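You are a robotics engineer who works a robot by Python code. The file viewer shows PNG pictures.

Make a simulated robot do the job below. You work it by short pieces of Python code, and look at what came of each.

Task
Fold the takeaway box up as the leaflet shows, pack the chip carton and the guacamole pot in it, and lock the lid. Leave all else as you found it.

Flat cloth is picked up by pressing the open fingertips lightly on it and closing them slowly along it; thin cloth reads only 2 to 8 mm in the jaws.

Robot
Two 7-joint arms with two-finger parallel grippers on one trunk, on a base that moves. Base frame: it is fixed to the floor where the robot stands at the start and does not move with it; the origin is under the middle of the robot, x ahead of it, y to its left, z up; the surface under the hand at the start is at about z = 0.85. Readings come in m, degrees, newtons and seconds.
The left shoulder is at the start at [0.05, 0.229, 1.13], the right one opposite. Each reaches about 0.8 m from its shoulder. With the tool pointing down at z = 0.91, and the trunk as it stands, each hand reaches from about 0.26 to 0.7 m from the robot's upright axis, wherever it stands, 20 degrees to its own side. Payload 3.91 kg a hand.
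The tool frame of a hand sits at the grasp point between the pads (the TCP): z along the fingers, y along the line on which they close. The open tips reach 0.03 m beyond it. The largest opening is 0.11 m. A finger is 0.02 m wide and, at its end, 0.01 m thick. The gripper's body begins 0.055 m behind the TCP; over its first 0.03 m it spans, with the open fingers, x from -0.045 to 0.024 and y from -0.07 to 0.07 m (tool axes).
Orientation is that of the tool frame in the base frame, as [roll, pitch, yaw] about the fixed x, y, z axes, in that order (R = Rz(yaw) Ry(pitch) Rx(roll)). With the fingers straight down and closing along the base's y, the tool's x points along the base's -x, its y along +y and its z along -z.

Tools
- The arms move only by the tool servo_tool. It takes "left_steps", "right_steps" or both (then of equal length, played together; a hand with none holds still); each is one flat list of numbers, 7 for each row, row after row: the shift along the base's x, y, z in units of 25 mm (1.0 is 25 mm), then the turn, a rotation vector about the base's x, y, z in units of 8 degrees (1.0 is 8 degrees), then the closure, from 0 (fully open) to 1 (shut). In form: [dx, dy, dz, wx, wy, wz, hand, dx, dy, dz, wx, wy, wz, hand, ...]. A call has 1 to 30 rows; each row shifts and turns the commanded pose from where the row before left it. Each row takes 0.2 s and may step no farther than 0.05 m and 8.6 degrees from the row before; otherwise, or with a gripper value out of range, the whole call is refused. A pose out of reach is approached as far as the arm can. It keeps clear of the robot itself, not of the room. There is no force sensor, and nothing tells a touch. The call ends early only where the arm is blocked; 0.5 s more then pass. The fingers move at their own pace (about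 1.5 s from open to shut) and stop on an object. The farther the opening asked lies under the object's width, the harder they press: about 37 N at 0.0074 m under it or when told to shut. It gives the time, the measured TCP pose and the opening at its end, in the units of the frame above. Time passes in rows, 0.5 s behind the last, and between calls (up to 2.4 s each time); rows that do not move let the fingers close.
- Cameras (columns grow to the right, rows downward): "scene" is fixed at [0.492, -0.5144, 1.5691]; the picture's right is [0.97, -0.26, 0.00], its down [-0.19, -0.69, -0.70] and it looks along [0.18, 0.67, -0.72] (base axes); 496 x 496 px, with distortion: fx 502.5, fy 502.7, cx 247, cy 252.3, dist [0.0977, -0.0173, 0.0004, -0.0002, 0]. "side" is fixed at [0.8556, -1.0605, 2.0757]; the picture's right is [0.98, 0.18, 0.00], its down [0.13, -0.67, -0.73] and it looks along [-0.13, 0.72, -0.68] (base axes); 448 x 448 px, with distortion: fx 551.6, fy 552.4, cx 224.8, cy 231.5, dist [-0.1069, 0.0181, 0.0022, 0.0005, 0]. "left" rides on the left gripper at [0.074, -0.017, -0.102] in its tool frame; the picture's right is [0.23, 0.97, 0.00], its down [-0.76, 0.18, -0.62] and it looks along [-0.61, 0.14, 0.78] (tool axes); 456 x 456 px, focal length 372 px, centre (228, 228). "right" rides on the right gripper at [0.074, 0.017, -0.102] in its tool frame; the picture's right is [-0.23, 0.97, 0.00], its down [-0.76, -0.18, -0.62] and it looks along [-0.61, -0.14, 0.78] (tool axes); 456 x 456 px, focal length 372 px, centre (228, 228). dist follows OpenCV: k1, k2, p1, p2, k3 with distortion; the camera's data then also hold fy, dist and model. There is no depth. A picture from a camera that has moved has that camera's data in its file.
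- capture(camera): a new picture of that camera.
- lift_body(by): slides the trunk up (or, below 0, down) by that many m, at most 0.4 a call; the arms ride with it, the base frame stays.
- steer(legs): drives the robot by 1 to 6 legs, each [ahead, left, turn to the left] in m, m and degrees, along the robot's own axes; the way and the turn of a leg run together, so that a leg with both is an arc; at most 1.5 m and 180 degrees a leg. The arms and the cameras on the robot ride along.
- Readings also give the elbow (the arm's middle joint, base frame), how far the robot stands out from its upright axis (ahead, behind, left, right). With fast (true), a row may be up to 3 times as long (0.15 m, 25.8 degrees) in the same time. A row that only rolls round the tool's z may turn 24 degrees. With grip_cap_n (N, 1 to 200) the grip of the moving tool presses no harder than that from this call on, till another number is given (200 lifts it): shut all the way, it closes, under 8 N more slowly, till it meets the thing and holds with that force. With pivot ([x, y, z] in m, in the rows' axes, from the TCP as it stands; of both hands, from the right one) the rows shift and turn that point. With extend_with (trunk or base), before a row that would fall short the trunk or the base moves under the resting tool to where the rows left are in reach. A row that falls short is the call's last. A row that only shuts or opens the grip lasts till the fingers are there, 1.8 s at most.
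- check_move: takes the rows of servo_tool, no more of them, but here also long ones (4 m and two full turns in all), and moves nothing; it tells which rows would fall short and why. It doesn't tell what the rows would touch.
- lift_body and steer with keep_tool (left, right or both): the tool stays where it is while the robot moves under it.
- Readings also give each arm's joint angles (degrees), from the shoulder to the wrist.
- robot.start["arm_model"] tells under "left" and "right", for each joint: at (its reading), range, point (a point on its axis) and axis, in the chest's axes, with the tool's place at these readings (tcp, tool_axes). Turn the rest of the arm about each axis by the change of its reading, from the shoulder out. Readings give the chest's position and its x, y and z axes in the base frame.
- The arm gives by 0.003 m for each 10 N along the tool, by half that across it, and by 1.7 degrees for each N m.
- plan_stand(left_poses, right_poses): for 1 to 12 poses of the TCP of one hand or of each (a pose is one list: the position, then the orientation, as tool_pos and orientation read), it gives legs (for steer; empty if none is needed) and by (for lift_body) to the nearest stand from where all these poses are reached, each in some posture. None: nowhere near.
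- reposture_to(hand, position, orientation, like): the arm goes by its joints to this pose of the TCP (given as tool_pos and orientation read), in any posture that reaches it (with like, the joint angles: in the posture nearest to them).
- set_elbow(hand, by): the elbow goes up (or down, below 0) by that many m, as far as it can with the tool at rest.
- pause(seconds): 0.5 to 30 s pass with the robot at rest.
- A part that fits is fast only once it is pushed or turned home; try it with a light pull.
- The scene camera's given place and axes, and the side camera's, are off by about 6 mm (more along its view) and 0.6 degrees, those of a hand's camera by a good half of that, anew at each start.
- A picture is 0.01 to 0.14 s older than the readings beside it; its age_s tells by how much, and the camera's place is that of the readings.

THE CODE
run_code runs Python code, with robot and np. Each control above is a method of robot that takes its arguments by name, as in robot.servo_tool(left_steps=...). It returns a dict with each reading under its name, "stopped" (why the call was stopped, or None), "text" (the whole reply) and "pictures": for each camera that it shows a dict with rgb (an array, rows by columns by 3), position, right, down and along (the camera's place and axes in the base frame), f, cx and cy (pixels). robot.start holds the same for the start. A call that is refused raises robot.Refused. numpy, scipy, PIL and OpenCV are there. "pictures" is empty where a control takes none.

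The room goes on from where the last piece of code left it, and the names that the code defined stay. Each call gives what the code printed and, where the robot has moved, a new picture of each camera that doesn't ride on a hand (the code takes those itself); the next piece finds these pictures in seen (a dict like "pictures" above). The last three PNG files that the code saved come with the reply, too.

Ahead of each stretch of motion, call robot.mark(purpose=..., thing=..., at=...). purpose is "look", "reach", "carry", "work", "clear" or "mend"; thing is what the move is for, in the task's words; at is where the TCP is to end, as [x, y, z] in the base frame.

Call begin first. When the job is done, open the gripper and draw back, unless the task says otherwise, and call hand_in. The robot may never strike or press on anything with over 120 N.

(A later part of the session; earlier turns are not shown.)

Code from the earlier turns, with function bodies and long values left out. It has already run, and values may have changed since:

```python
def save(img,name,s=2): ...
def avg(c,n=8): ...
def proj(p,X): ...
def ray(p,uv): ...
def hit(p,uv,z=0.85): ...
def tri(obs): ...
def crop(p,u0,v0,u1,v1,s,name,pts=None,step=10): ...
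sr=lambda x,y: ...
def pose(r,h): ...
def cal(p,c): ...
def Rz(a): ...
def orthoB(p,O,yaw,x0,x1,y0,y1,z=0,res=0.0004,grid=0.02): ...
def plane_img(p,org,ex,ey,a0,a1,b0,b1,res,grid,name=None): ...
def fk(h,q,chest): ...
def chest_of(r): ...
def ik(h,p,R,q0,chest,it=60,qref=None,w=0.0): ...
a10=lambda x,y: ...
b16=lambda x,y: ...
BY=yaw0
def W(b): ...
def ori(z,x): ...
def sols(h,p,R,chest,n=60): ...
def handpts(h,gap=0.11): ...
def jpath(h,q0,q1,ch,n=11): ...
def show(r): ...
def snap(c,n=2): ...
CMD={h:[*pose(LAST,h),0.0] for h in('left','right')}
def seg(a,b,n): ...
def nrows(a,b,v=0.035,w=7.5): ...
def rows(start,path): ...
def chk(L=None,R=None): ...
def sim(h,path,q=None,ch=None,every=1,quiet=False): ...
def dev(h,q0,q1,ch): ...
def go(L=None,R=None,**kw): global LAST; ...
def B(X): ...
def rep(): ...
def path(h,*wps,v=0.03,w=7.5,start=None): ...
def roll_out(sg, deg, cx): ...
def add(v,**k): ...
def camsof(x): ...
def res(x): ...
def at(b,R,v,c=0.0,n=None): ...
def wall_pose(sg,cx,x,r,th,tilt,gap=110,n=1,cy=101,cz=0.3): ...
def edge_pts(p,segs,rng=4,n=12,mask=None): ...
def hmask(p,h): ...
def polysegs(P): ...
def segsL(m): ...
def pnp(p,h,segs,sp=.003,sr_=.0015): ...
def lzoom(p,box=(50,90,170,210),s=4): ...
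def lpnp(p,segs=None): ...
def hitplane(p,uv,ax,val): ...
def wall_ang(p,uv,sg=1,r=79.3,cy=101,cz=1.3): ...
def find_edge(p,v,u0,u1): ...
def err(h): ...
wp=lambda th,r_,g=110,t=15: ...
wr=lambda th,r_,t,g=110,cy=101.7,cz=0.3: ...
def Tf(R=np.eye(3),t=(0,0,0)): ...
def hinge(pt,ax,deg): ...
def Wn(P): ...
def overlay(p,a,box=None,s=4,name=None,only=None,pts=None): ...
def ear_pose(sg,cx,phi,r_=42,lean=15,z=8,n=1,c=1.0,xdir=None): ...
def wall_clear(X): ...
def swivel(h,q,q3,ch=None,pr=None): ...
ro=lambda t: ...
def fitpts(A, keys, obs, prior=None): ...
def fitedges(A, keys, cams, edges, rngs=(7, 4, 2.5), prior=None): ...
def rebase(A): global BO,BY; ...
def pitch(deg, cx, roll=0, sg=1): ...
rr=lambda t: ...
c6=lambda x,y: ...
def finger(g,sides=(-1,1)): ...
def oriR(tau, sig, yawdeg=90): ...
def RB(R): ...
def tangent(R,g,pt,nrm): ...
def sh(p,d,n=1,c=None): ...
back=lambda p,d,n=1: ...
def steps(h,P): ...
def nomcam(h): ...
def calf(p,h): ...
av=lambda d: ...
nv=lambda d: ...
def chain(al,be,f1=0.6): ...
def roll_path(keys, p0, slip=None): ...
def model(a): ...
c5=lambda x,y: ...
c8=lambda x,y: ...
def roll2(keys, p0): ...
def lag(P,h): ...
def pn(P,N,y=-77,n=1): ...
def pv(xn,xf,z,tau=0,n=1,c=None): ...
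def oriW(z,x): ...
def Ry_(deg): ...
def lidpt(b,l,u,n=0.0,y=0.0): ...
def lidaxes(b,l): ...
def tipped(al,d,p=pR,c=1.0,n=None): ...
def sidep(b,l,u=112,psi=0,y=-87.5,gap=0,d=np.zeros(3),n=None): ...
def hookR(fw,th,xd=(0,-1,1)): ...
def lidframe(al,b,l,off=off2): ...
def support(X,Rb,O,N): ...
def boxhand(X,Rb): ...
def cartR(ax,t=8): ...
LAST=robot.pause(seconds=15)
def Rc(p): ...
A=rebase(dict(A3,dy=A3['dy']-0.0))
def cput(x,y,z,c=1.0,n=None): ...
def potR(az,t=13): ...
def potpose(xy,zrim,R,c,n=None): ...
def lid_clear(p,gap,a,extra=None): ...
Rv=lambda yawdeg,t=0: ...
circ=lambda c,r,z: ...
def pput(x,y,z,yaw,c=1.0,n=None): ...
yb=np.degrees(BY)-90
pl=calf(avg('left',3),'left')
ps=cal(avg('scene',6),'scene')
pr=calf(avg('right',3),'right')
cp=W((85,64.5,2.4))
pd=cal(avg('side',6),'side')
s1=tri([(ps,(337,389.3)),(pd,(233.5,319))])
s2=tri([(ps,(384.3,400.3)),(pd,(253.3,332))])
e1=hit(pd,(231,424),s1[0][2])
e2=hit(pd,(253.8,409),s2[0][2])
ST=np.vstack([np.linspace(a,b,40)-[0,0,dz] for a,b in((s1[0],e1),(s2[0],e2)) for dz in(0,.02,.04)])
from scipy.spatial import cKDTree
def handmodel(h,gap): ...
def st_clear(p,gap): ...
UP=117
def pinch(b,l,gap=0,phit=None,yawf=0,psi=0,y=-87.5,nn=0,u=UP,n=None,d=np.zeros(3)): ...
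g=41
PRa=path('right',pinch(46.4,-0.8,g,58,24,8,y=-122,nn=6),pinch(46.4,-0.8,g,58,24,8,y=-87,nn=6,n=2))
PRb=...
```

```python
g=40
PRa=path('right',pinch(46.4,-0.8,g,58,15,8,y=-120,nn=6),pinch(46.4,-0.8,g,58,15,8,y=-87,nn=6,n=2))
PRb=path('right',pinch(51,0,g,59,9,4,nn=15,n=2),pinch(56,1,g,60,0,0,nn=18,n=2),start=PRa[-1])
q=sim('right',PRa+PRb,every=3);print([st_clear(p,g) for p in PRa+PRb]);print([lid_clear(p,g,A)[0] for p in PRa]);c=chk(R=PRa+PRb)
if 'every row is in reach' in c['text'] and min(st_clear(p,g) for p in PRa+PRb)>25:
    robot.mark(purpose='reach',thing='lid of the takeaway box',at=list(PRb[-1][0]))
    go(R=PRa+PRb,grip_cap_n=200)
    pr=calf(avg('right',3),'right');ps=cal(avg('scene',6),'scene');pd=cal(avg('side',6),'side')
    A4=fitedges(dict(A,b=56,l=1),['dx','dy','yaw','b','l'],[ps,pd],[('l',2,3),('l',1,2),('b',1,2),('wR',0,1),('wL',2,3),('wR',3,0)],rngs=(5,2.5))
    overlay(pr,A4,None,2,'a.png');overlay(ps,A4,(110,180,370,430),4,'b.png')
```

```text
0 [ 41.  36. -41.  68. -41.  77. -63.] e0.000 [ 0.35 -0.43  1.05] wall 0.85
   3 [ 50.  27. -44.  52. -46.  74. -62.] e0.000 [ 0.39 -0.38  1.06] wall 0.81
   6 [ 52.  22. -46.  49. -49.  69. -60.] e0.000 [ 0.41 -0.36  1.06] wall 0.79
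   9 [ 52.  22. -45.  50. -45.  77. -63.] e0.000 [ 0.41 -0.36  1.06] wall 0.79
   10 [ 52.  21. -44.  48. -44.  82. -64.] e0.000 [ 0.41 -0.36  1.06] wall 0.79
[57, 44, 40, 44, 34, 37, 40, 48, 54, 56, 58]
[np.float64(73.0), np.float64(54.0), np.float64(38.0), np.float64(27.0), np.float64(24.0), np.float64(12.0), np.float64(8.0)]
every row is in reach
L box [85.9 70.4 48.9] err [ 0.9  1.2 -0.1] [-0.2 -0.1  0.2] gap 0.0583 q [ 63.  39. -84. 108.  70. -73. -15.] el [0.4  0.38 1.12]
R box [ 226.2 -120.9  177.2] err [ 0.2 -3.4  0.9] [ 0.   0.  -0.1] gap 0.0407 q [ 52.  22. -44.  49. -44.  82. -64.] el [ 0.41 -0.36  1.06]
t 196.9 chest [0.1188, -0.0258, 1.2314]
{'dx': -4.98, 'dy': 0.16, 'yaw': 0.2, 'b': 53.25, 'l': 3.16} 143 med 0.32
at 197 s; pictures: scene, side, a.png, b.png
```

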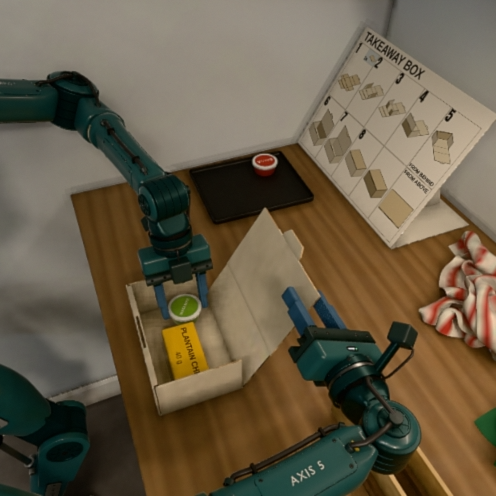

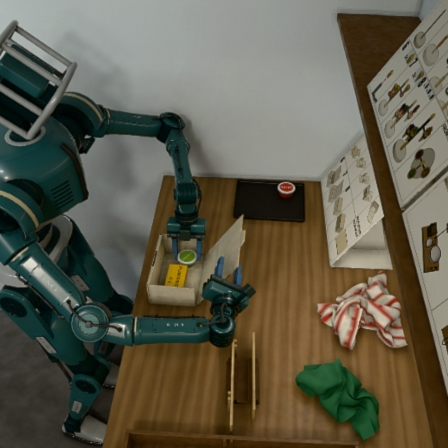

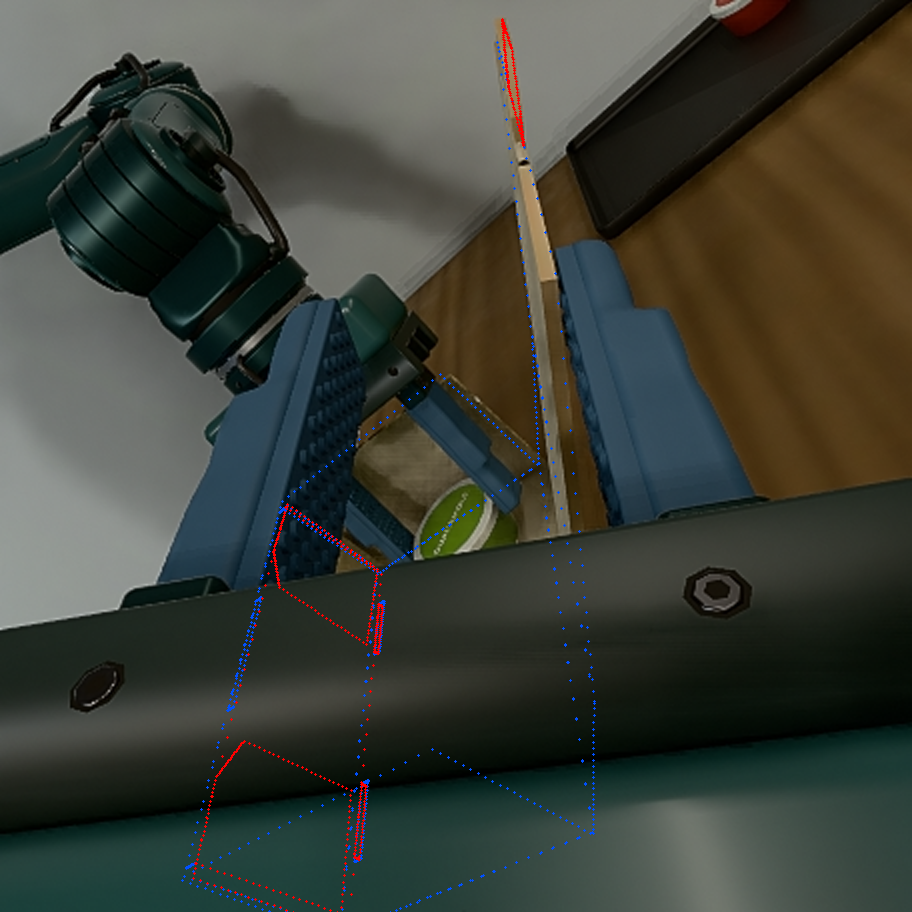

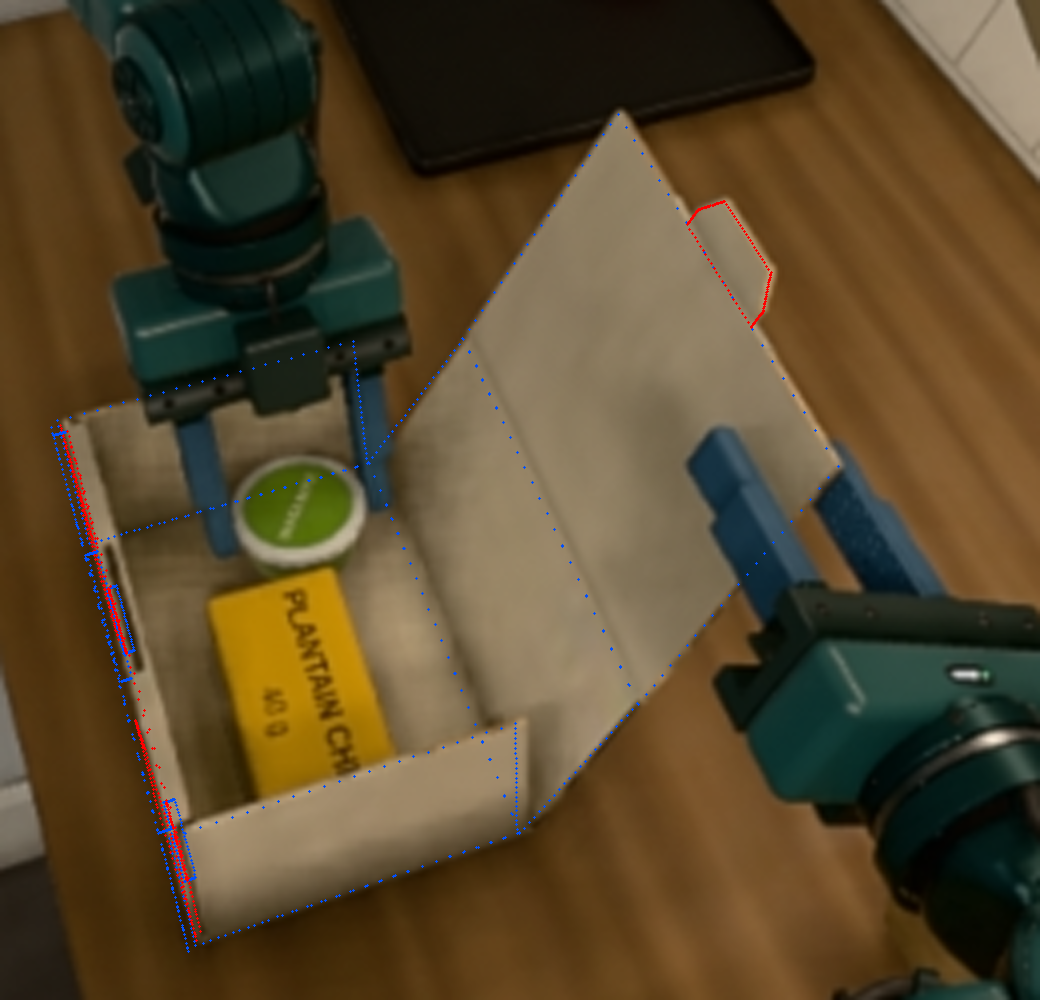

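```python
def intool(p,h,uv,axis,val):
    tp,R=pose(LAST,h);o=R.T@(p['position']-tp)*1000;d=R.T@ray(p,uv);return o+d*(val-o[axis])/d[axis]
crop(pr,240,60,320,180,8,'a.png')
for yv in(17,18.5,20): print(yv,intool(pr,'right',sr(549,281),1,yv).round(1))
A4=fitedges(dict(A,b=56,l=1),['b','l'],[ps,pd],[('l',2,3),('l',1,2),('b',1,2),('b',3,0)],rngs=(4,2.5))
tp,R=pose(LAST,'right');print(R.T@(W(model(A4)['l'][3])-tp)*1000)
```

```text
17 [ 44.9  17.  -54.3]
18.5 [14.9 18.5  5.5]
20 [-15.1  20.   65.3]
{'b': 57.51, 'l': -1.56} 95 med 0.21
[12.06577218 19.20556456 18.05808361]
at 197 s; pictures: a.png
```

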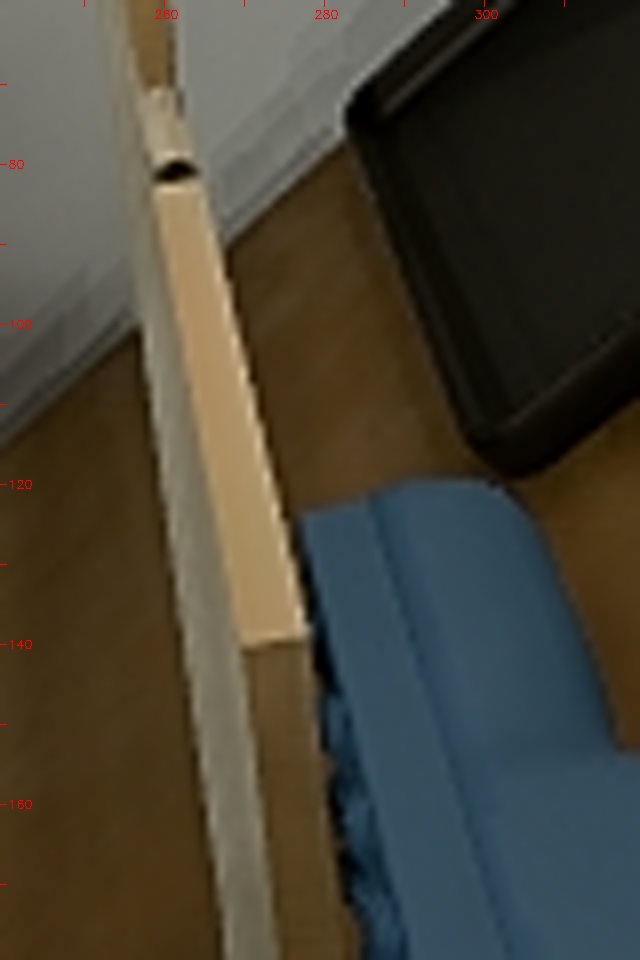

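```python
p=pinch(56,1,0,62,0,0,y=-84.5,nn=18,u=116)
go(R=[[p[0],p[1],CMD['right'][2]],p])
pr=calf(avg('right',3),'right');ps=cal(avg('scene',8),'scene');pd=cal(avg('side',8),'side')
A4=fitedges(dict(A,b=62,l=0),['b','l'],[ps,pd],[('l',2,3),('l',1,2),('b',1,2),('b',3,0)],rngs=(4,2.5))
tp,R=pose(LAST,'right');print((R.T@(Wn(model(A4)['l'])-tp).T*1000).T.round(1))
overlay(pr,A4,None,2,'a.png');overlay(ps,A4,(110,180,370,430),4,'b.png')
```

```text
L box [86.  70.3 48.9] err [ 1.   1.1 -0.1] [-0.2 -0.1  0.2] gap 0.0583 q [ 63.  39. -84. 108.  70. -73. -15.] el [0.4  0.38 1.12]
R box [ 225.  -115.5  175.3] err [-0.4 -1.  -0.1] [-0.2 -0.2 -0.2] gap 0.0017 q [ 52.  22. -44.  50. -44.  81. -66.] el [ 0.41 -0.35  1.06]
t 198.0 chest [0.1188, -0.0258, 1.2314]
{'b': 62.75, 'l': -1.87} 94 med 0.28
[[-116.4   -1.9   12.8]
 [-116.    -3.   217.8]
 [  15.     0.   217.6]
 [  14.6    1.1   12.6]]
at 198 s; pictures: scene, side, a.png, b.png
```

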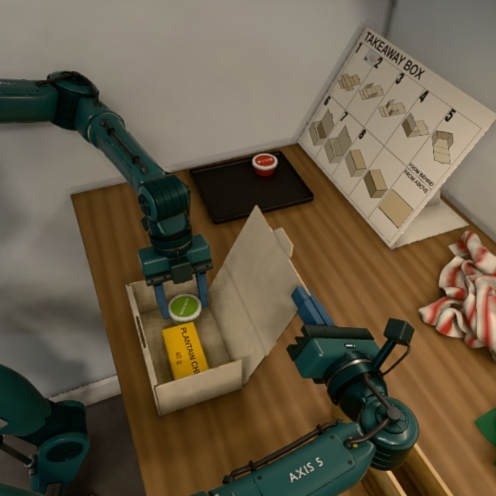

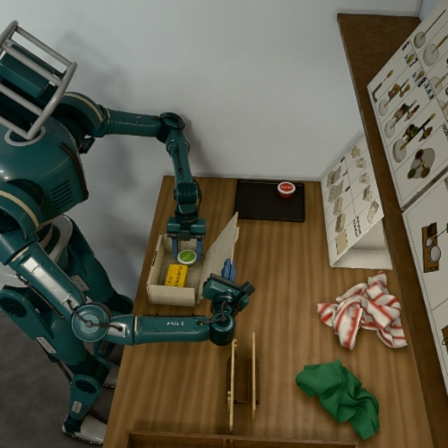

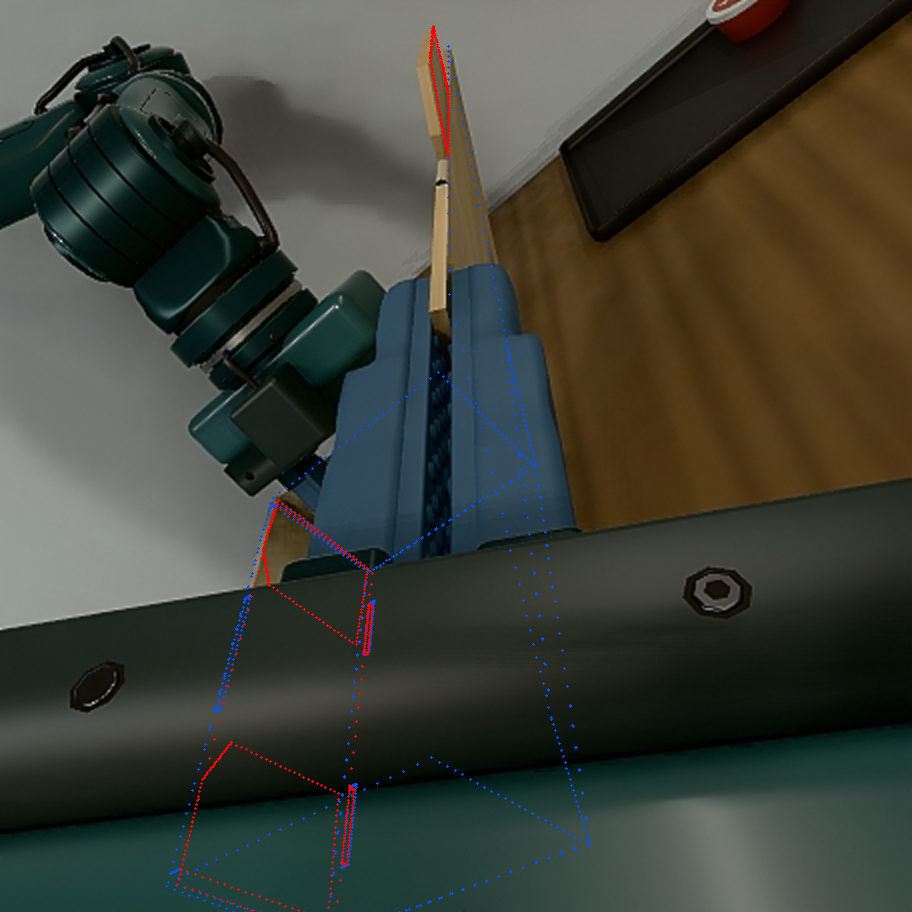

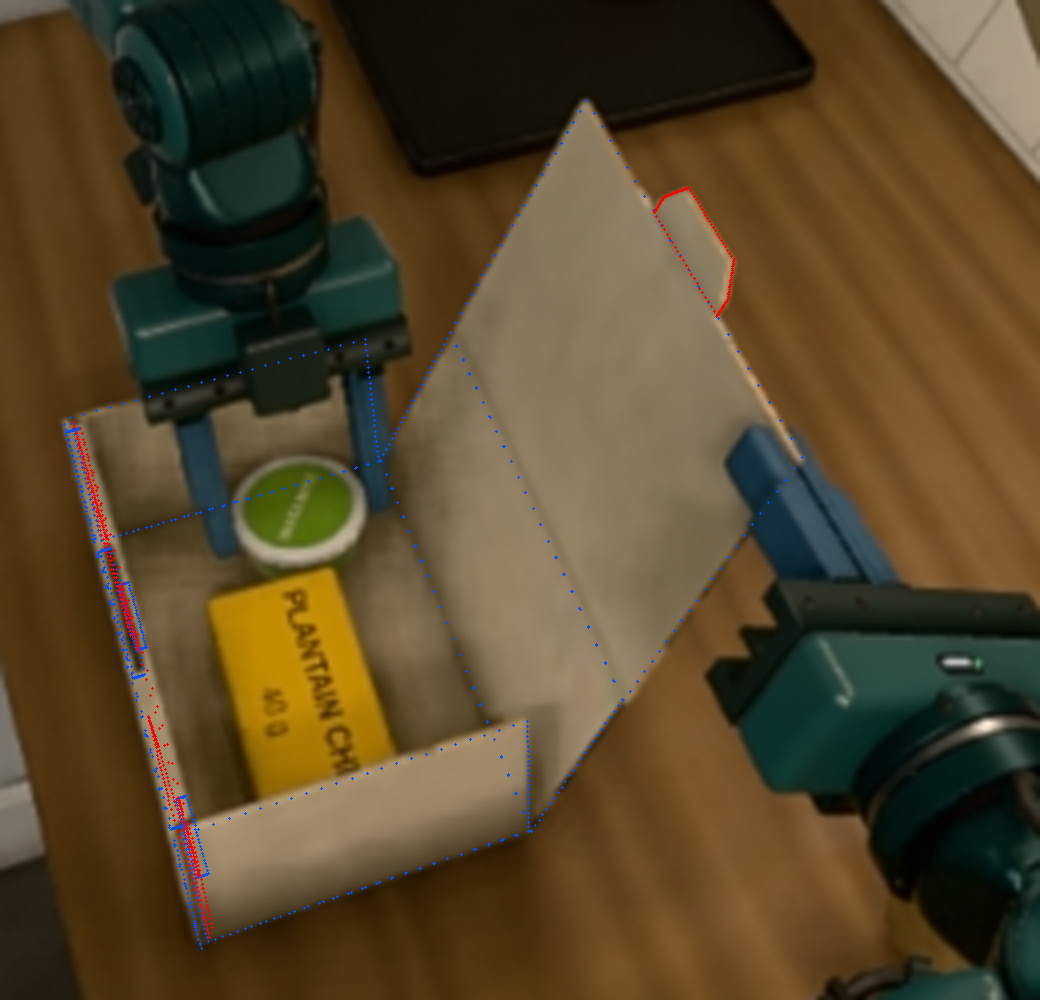

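```python
U0=116.7
def hold(b,l,d=np.zeros(3),n=None,gap=0): return pinch(b,l,gap,None,0,0,y=-84.5,u=U0,n=n,d=np.array(d,float))
print(B(hold(61.5,0.5)[0]),B(CMD['right'][0]))
bl=[(61.5,.5)]*3+[(63,1),(65,1.7),(68,2.8),(71,4),(74,5.2),(77,6.5),(80,8)]
PR=[hold(b,l) for b,l in bl]
BT,LT=80,8;Ut,Nt=lidaxes(BT,LT);Rt=ori(-Ut,(0,1,0));YT=-12
def tabpose(xo,zu,gap,n=None,org=None):
    # xo: front pad face, outward of the lid's mid-plane; zu: fingertip above the tab crease
    O=lidpt(BT,LT,131.5,0,YT) if org is None else org
    return at(O-Nt*(xo+gap/2)+Ut*zu,Rt,(0,0,30),1-gap/110,n)
c67=1-68/110;c18=1-18/110
p0=pput(85,64.5,2.0,yb,c67,1)
over=tabpose(15,32,18)
PL=path('left',p0,pput(85,64.5,8,yb,c67,1),pput(80,62,105,yb,c67,3),[W((92,35,232)),Rt,c67,3],[W((128,5,275)),Rt,c67,2],over+[2])
for i,p in enumerate(PL): p[2]=c67 if i<6 else c18
print(len(PL),len(PR));q=sim('left',PL,every=2)
for i,p in enumerate(PL):
    b,l=bl[min(i,len(bl)-1)];print(B(p[0]).round(),lid_clear(p,68 if i<8 else 30,dict(A,b=b,l=l)))
c=chk(L=PL,R=PR)
```

```text
[ 225.43719096 -114.5         175.42417021] [ 225.37668302 -114.5         175.44133189]
12 10
   0 [ 63.  38. -84. 108.  70. -73. -15.] e0.000 [0.4  0.38 1.12] wall 0.06
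   2 [ 66.  39. -82. 111.  73. -77. -13.] e0.000 [0.4  0.38 1.13] wall 0.05
   4 [ 72.  39. -78. 115.  80. -84. -10.] e0.000 [0.41 0.38 1.16] wall 0.05
   6 [ 81.  30. -77. 108.  87. -96.  -7.] e0.000 [0.45 0.34 1.19] wall 0.10
   8 [  88.   21.  -76.   96.   92. -104.   -8.] e0.000 [0.47 0.29 1.23] wall 0.15
   10 [  91.   14.  -76.   82.   91. -105.  -16.] e0.000 [0.47 0.26 1.24] wall 0.19
   11 [  92.   11.  -77.   73.   90. -104.  -21.] e0.000 [0.48 0.24 1.25] wall 0.20
[85. 69. 49.] [ 26.  12.  91.  17. 144.  24.]
[85. 69. 55.] [ 28.  15.  88.  19. 146.  29.]
[83. 68. 87.] [ 38.  32.  80.  27. 155.  35.]
[ 82.  68. 120.] [ 47.  47.  75.  35. 155.  41.]
[ 80.  67. 152.] [ 59.  65.  71.  53. 160.  58.]
[ 84.  56. 179.] [ 58.  81.  61.  79. 161.  82.]
[ 88.  46. 205.] [ 51. 101.  53. 106. 166. 108.]
[ 92.  35. 232.] [ 40. 124.  40. 134. 176. 135.]
[110.  20. 253.] [ 35. 144.  30. 161. 182. 170.]
[128.   5. 275.] [ 33. 163.  13. 187. 191. 198.]
[152.  -3. 274.] [ 36. 164.  19. 191. 187. 211.]
[177. -12. 274.] [ 33. 164.  13. 197. 184. 227.]
every row is in reach
at 198 s; pictures: scene, side
```

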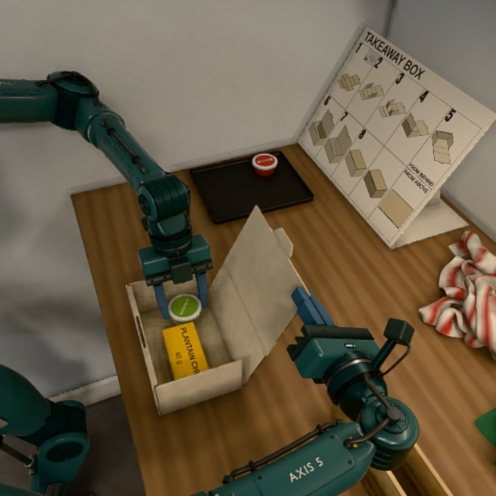

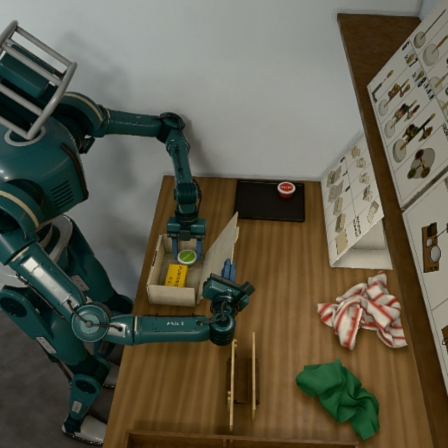

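```python
robot.mark(purpose='reach',thing='lock tab of the lid',at=list(over[0]))
go(L=PL,R=PR,grip_cap_n=200)
pr=calf(avg('right',3),'right');pl=calf(avg('left',3),'left');ps=cal(avg('scene',8),'scene');pd=cal(avg('side',8),'side')
A4=dict(A,b=80,l=8)
overlay(pr,A4,None,2,'a.png');overlay(pl,A4,None,2,'b.png');overlay(ps,A4,(110,180,370,430),4,'c.png')
```

```text
L box [176.   -9.  272.5] err [-0.8  3.  -1. ] [-0.1  0.2  0.1] gap 0.0179 q [  93.   12.  -79.   74.   91. -103.  -21.] el [0.48 0.25 1.25]
R box [ 149.6 -116.5  198.6] err [-0.5 -2.   1. ] [-0.2  0.3  0. ] gap 0.0017 q [ 38.  32. -37.  79. -47.  72. -82.] el [ 0.35 -0.41  1.03]
t 201.1 chest [0.1199, -0.0235, 1.234]
at 201 s; pictures: scene, side, a.png, b.png, c.png
```

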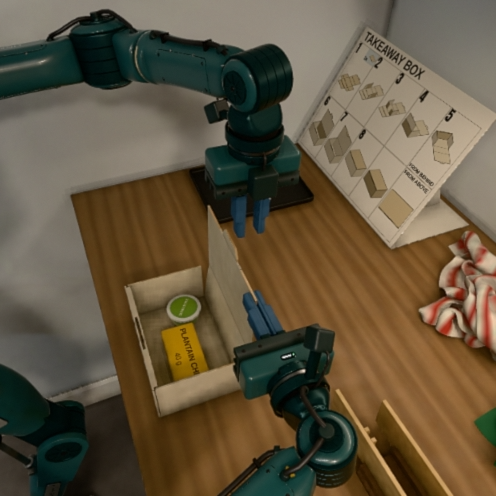

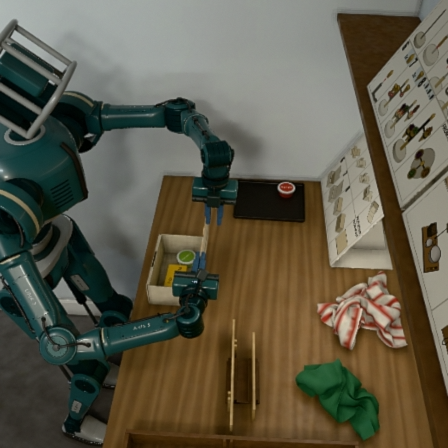

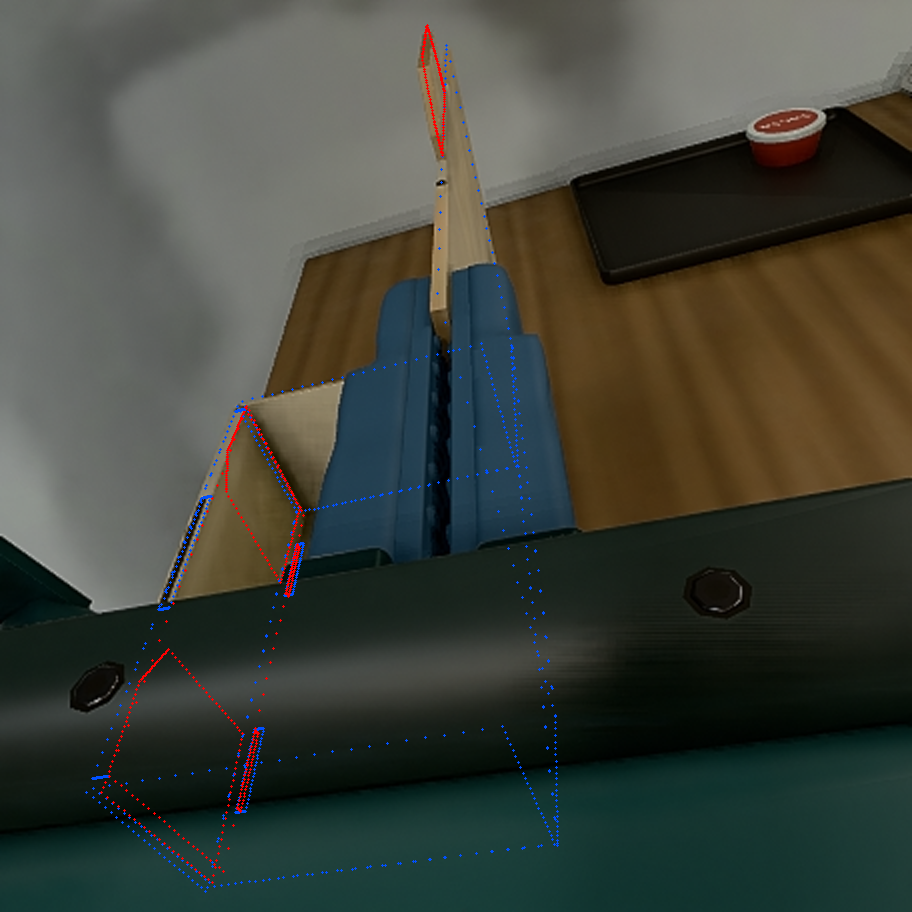

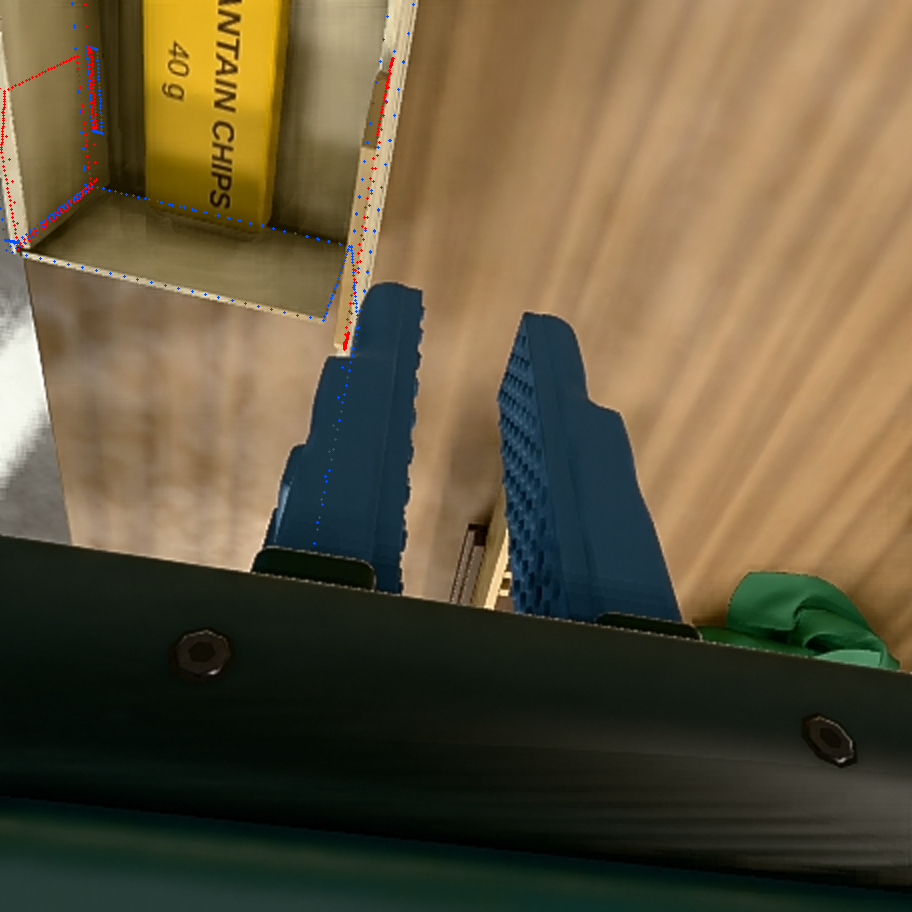

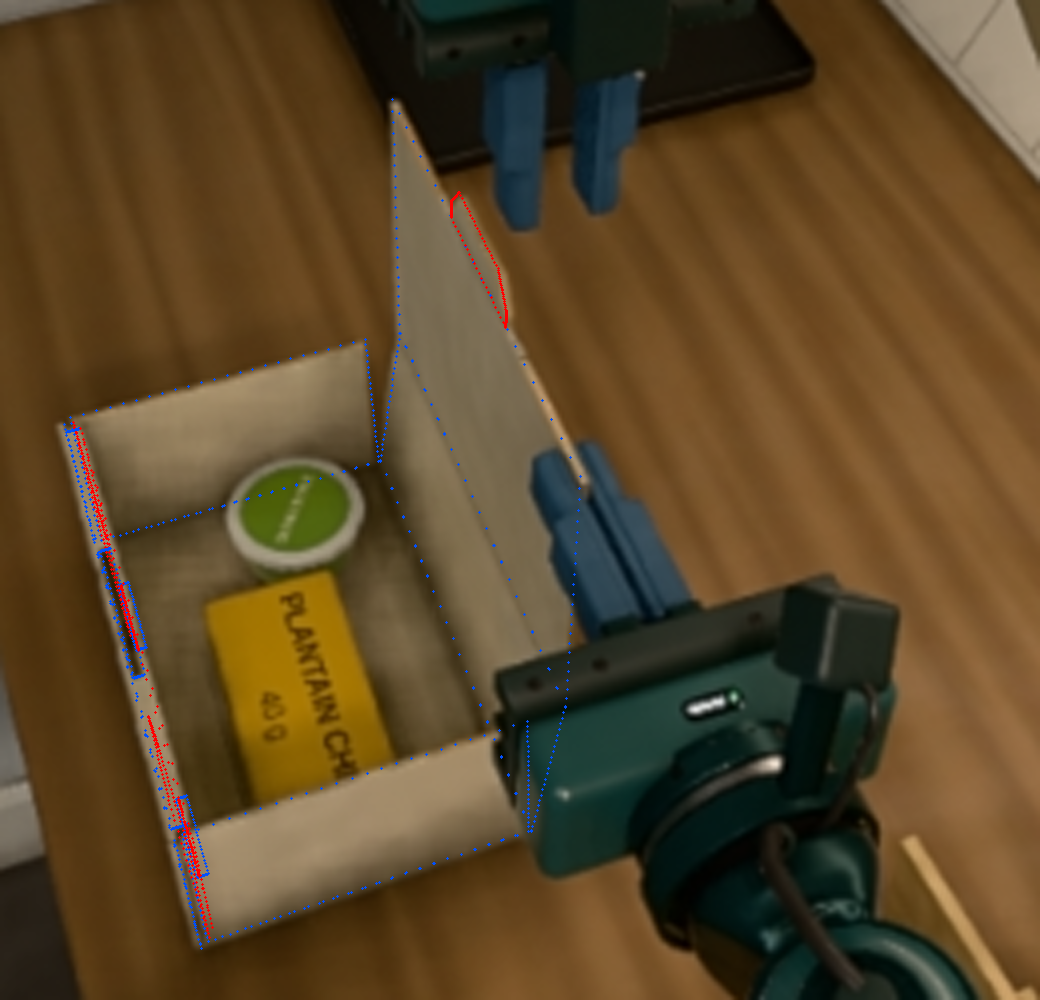

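```python
print([sr(370,148),proj(pl,Wn(model(A4)['t'][3])).round(1)],[sr(383,72),proj(pl,Wn(model(A4)['t'][2])).round(1)])
org=lidpt(BT,LT,131.5,0,YT-2)+[-0.3,0,1.3]
tk=[(14.5,21),(13.5,12.8),(7,13),(1.5,12.8),(-5.6,9.8),(-10,5.6),(-12.3,1.2),(-12,-4.2),(-11.3,-10),(-11,-17),(-11,-23)]
PLt=[tabpose(x,z,18,org=org) for x,z in tk]
robot.mark(purpose='work',thing='lock tab of the lid',at=list(PLt[-1][0]))
go(L=PLt)
pr=calf(avg('right',3),'right');pl=calf(avg('left',3),'left')
A4['t']=150
save(pr['rgb'],'a.png');save(pl['rgb'],'b.png')
```

```text
[(184.75, 73.75), array([188. ,  68.2])] [(191.25, 35.75), array([194.7,  33.3])]
L box [148.  -13.  219.5] err [-0.6  1.  -1.3] [-0.1  0.1  0. ] gap 0.0184 q [ 88.  14. -82.  83.  89. -98. -15.] el [0.47 0.26 1.22]
R box [ 150.1 -116.6  198.4] err [-0.  -2.1  0.8] [-0.2  0.2 -0.2] gap 0.0017 q [ 38.  32. -37.  79. -47.  72. -81.] el [ 0.35 -0.41  1.03]
t 203.8 chest [0.1196, -0.0254, 1.2321]
at 204 s; pictures: scene, side, a.png, b.png
```

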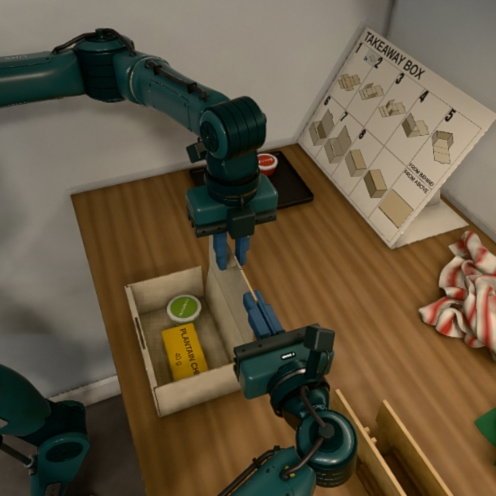

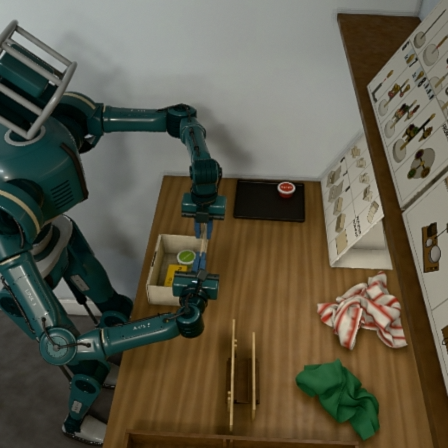

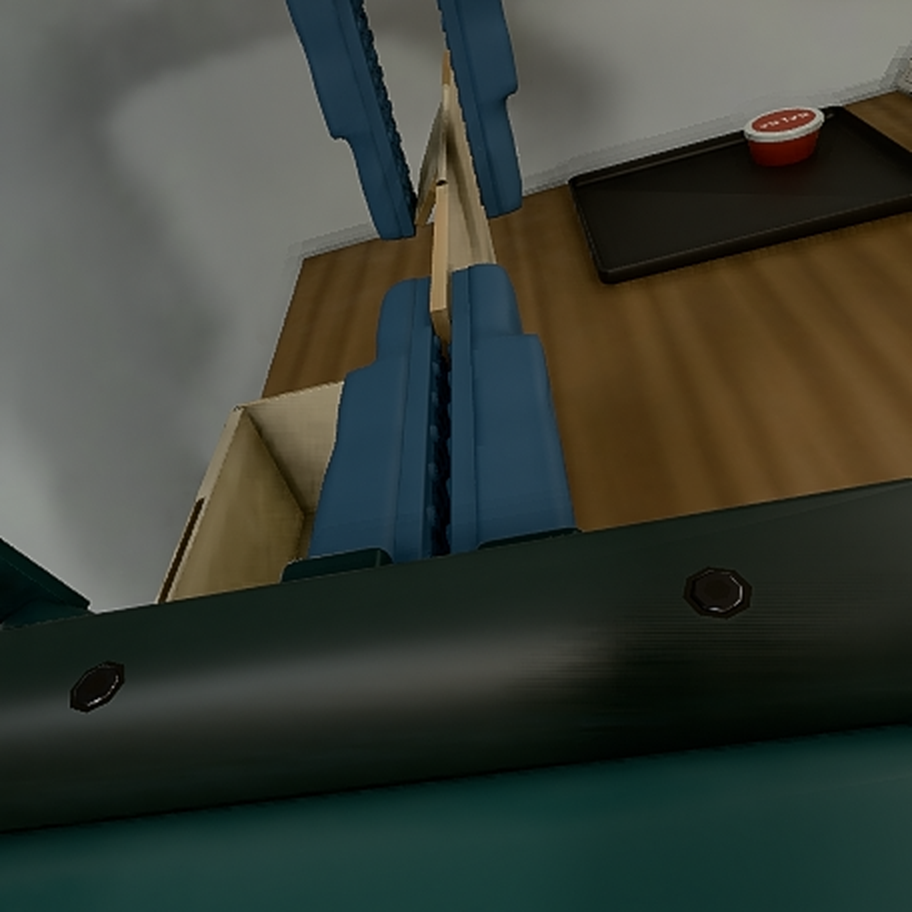

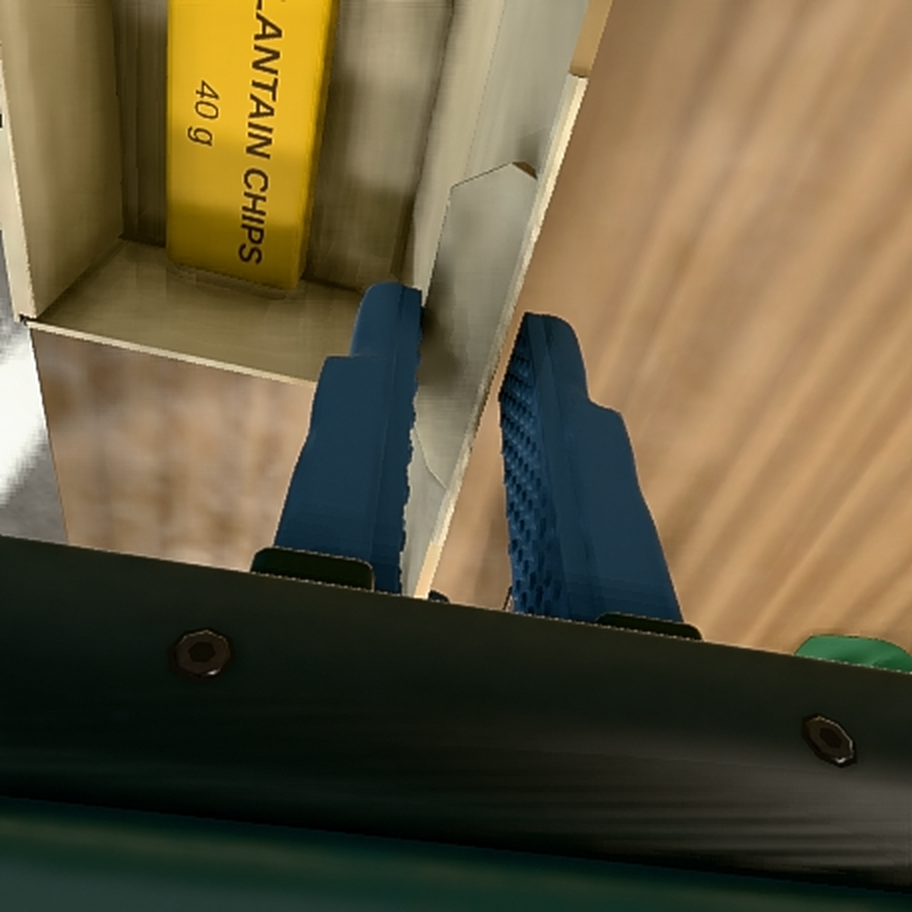

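```python
pq=tabpose(-11,-23,18,org=org);pq=[pq[0]-Rz(BY)@Nt*(-0.0006),pq[1],1-7.3/110]
go(L=[pq])
pr=calf(avg('right',2),'right');pl=calf(avg('left',2),'left')
crop(pr,170,10,290,140,7,'a.png');crop(pl,170,30,330,310,3,'b.png')
```

```text
L box [148.  -13.2 219.1] err [-0.   0.8 -1.7] [0.1 0.2 0.2] gap 0.0067 q [ 88.  14. -82.  83.  89. -98. -15.] el [0.47 0.26 1.22]
R box [ 149.6 -116.8  198.8] err [-0.5 -2.3  1.2] [0.1 0.1 0. ] gap 0.0017 q [ 38.  32. -37.  79. -46.  73. -81.] el [ 0.35 -0.41  1.03]
t 204.6 chest [0.1196, -0.0253, 1.2321]
at 205 s; pictures: scene, side, a.png, b.png
```

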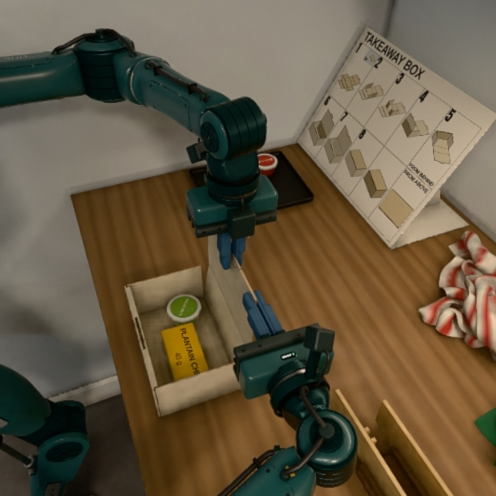

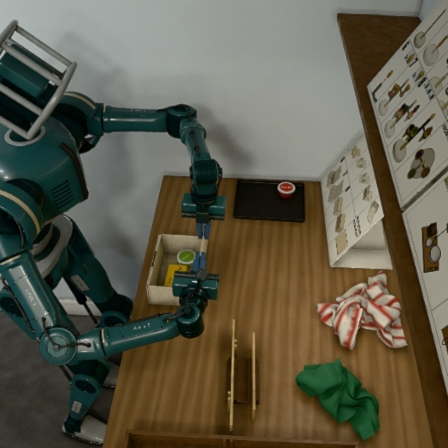

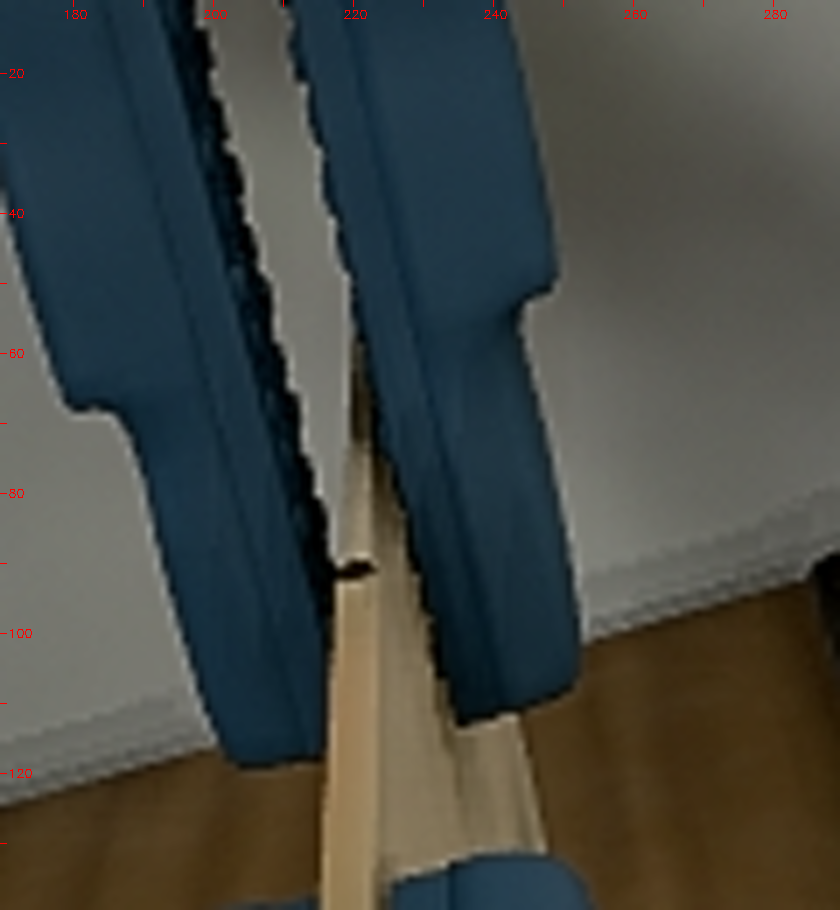

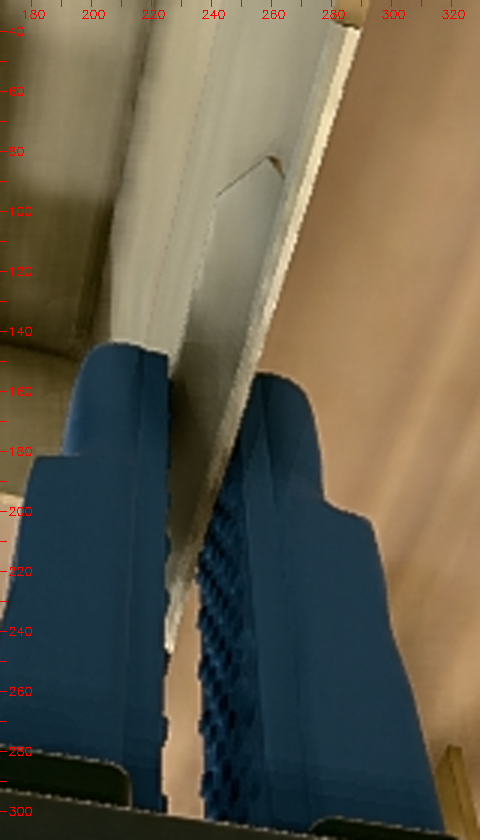

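```python
robot.pause(seconds=2)
c46=1-46/110
P=[[pq[0],pq[1],c46],sh(pq,(-1,0,14),1,c46),sh(pq,(-2,0,34),1,c46)]
robot.mark(purpose='clear',thing='lock tab of the lid',at=list(P[-1][0]))
go(L=P)
pr=calf(avg('right',4),'right');pl=calf(avg('left',3),'left')
A4['t']=90
overlay(pr,A4,(150,0,290,140),7,'a.png',only=['t','l']);overlay(pl,A4,None,2,'b.png',only=['t','l'])
```

```text
L box [145.7 -14.  254. ] err [-0.3 -0.  -0.8] [-0.  0.  0.] gap 0.0456 q [  91.   14.  -80.   82.   92. -101.  -15.] el [0.48 0.25 1.24]
R box [ 149.6 -116.3  198.6] err [-0.5 -1.8  1. ] [-0.1  0.1  0. ] gap 0.0017 q [ 38.  32. -37.  79. -47.  72. -81.] el [ 0.35 -0.41  1.03]
t 208.3 chest [0.1196, -0.0253, 1.2321]
at 208 s; pictures: scene, side, a.png, b.png
```

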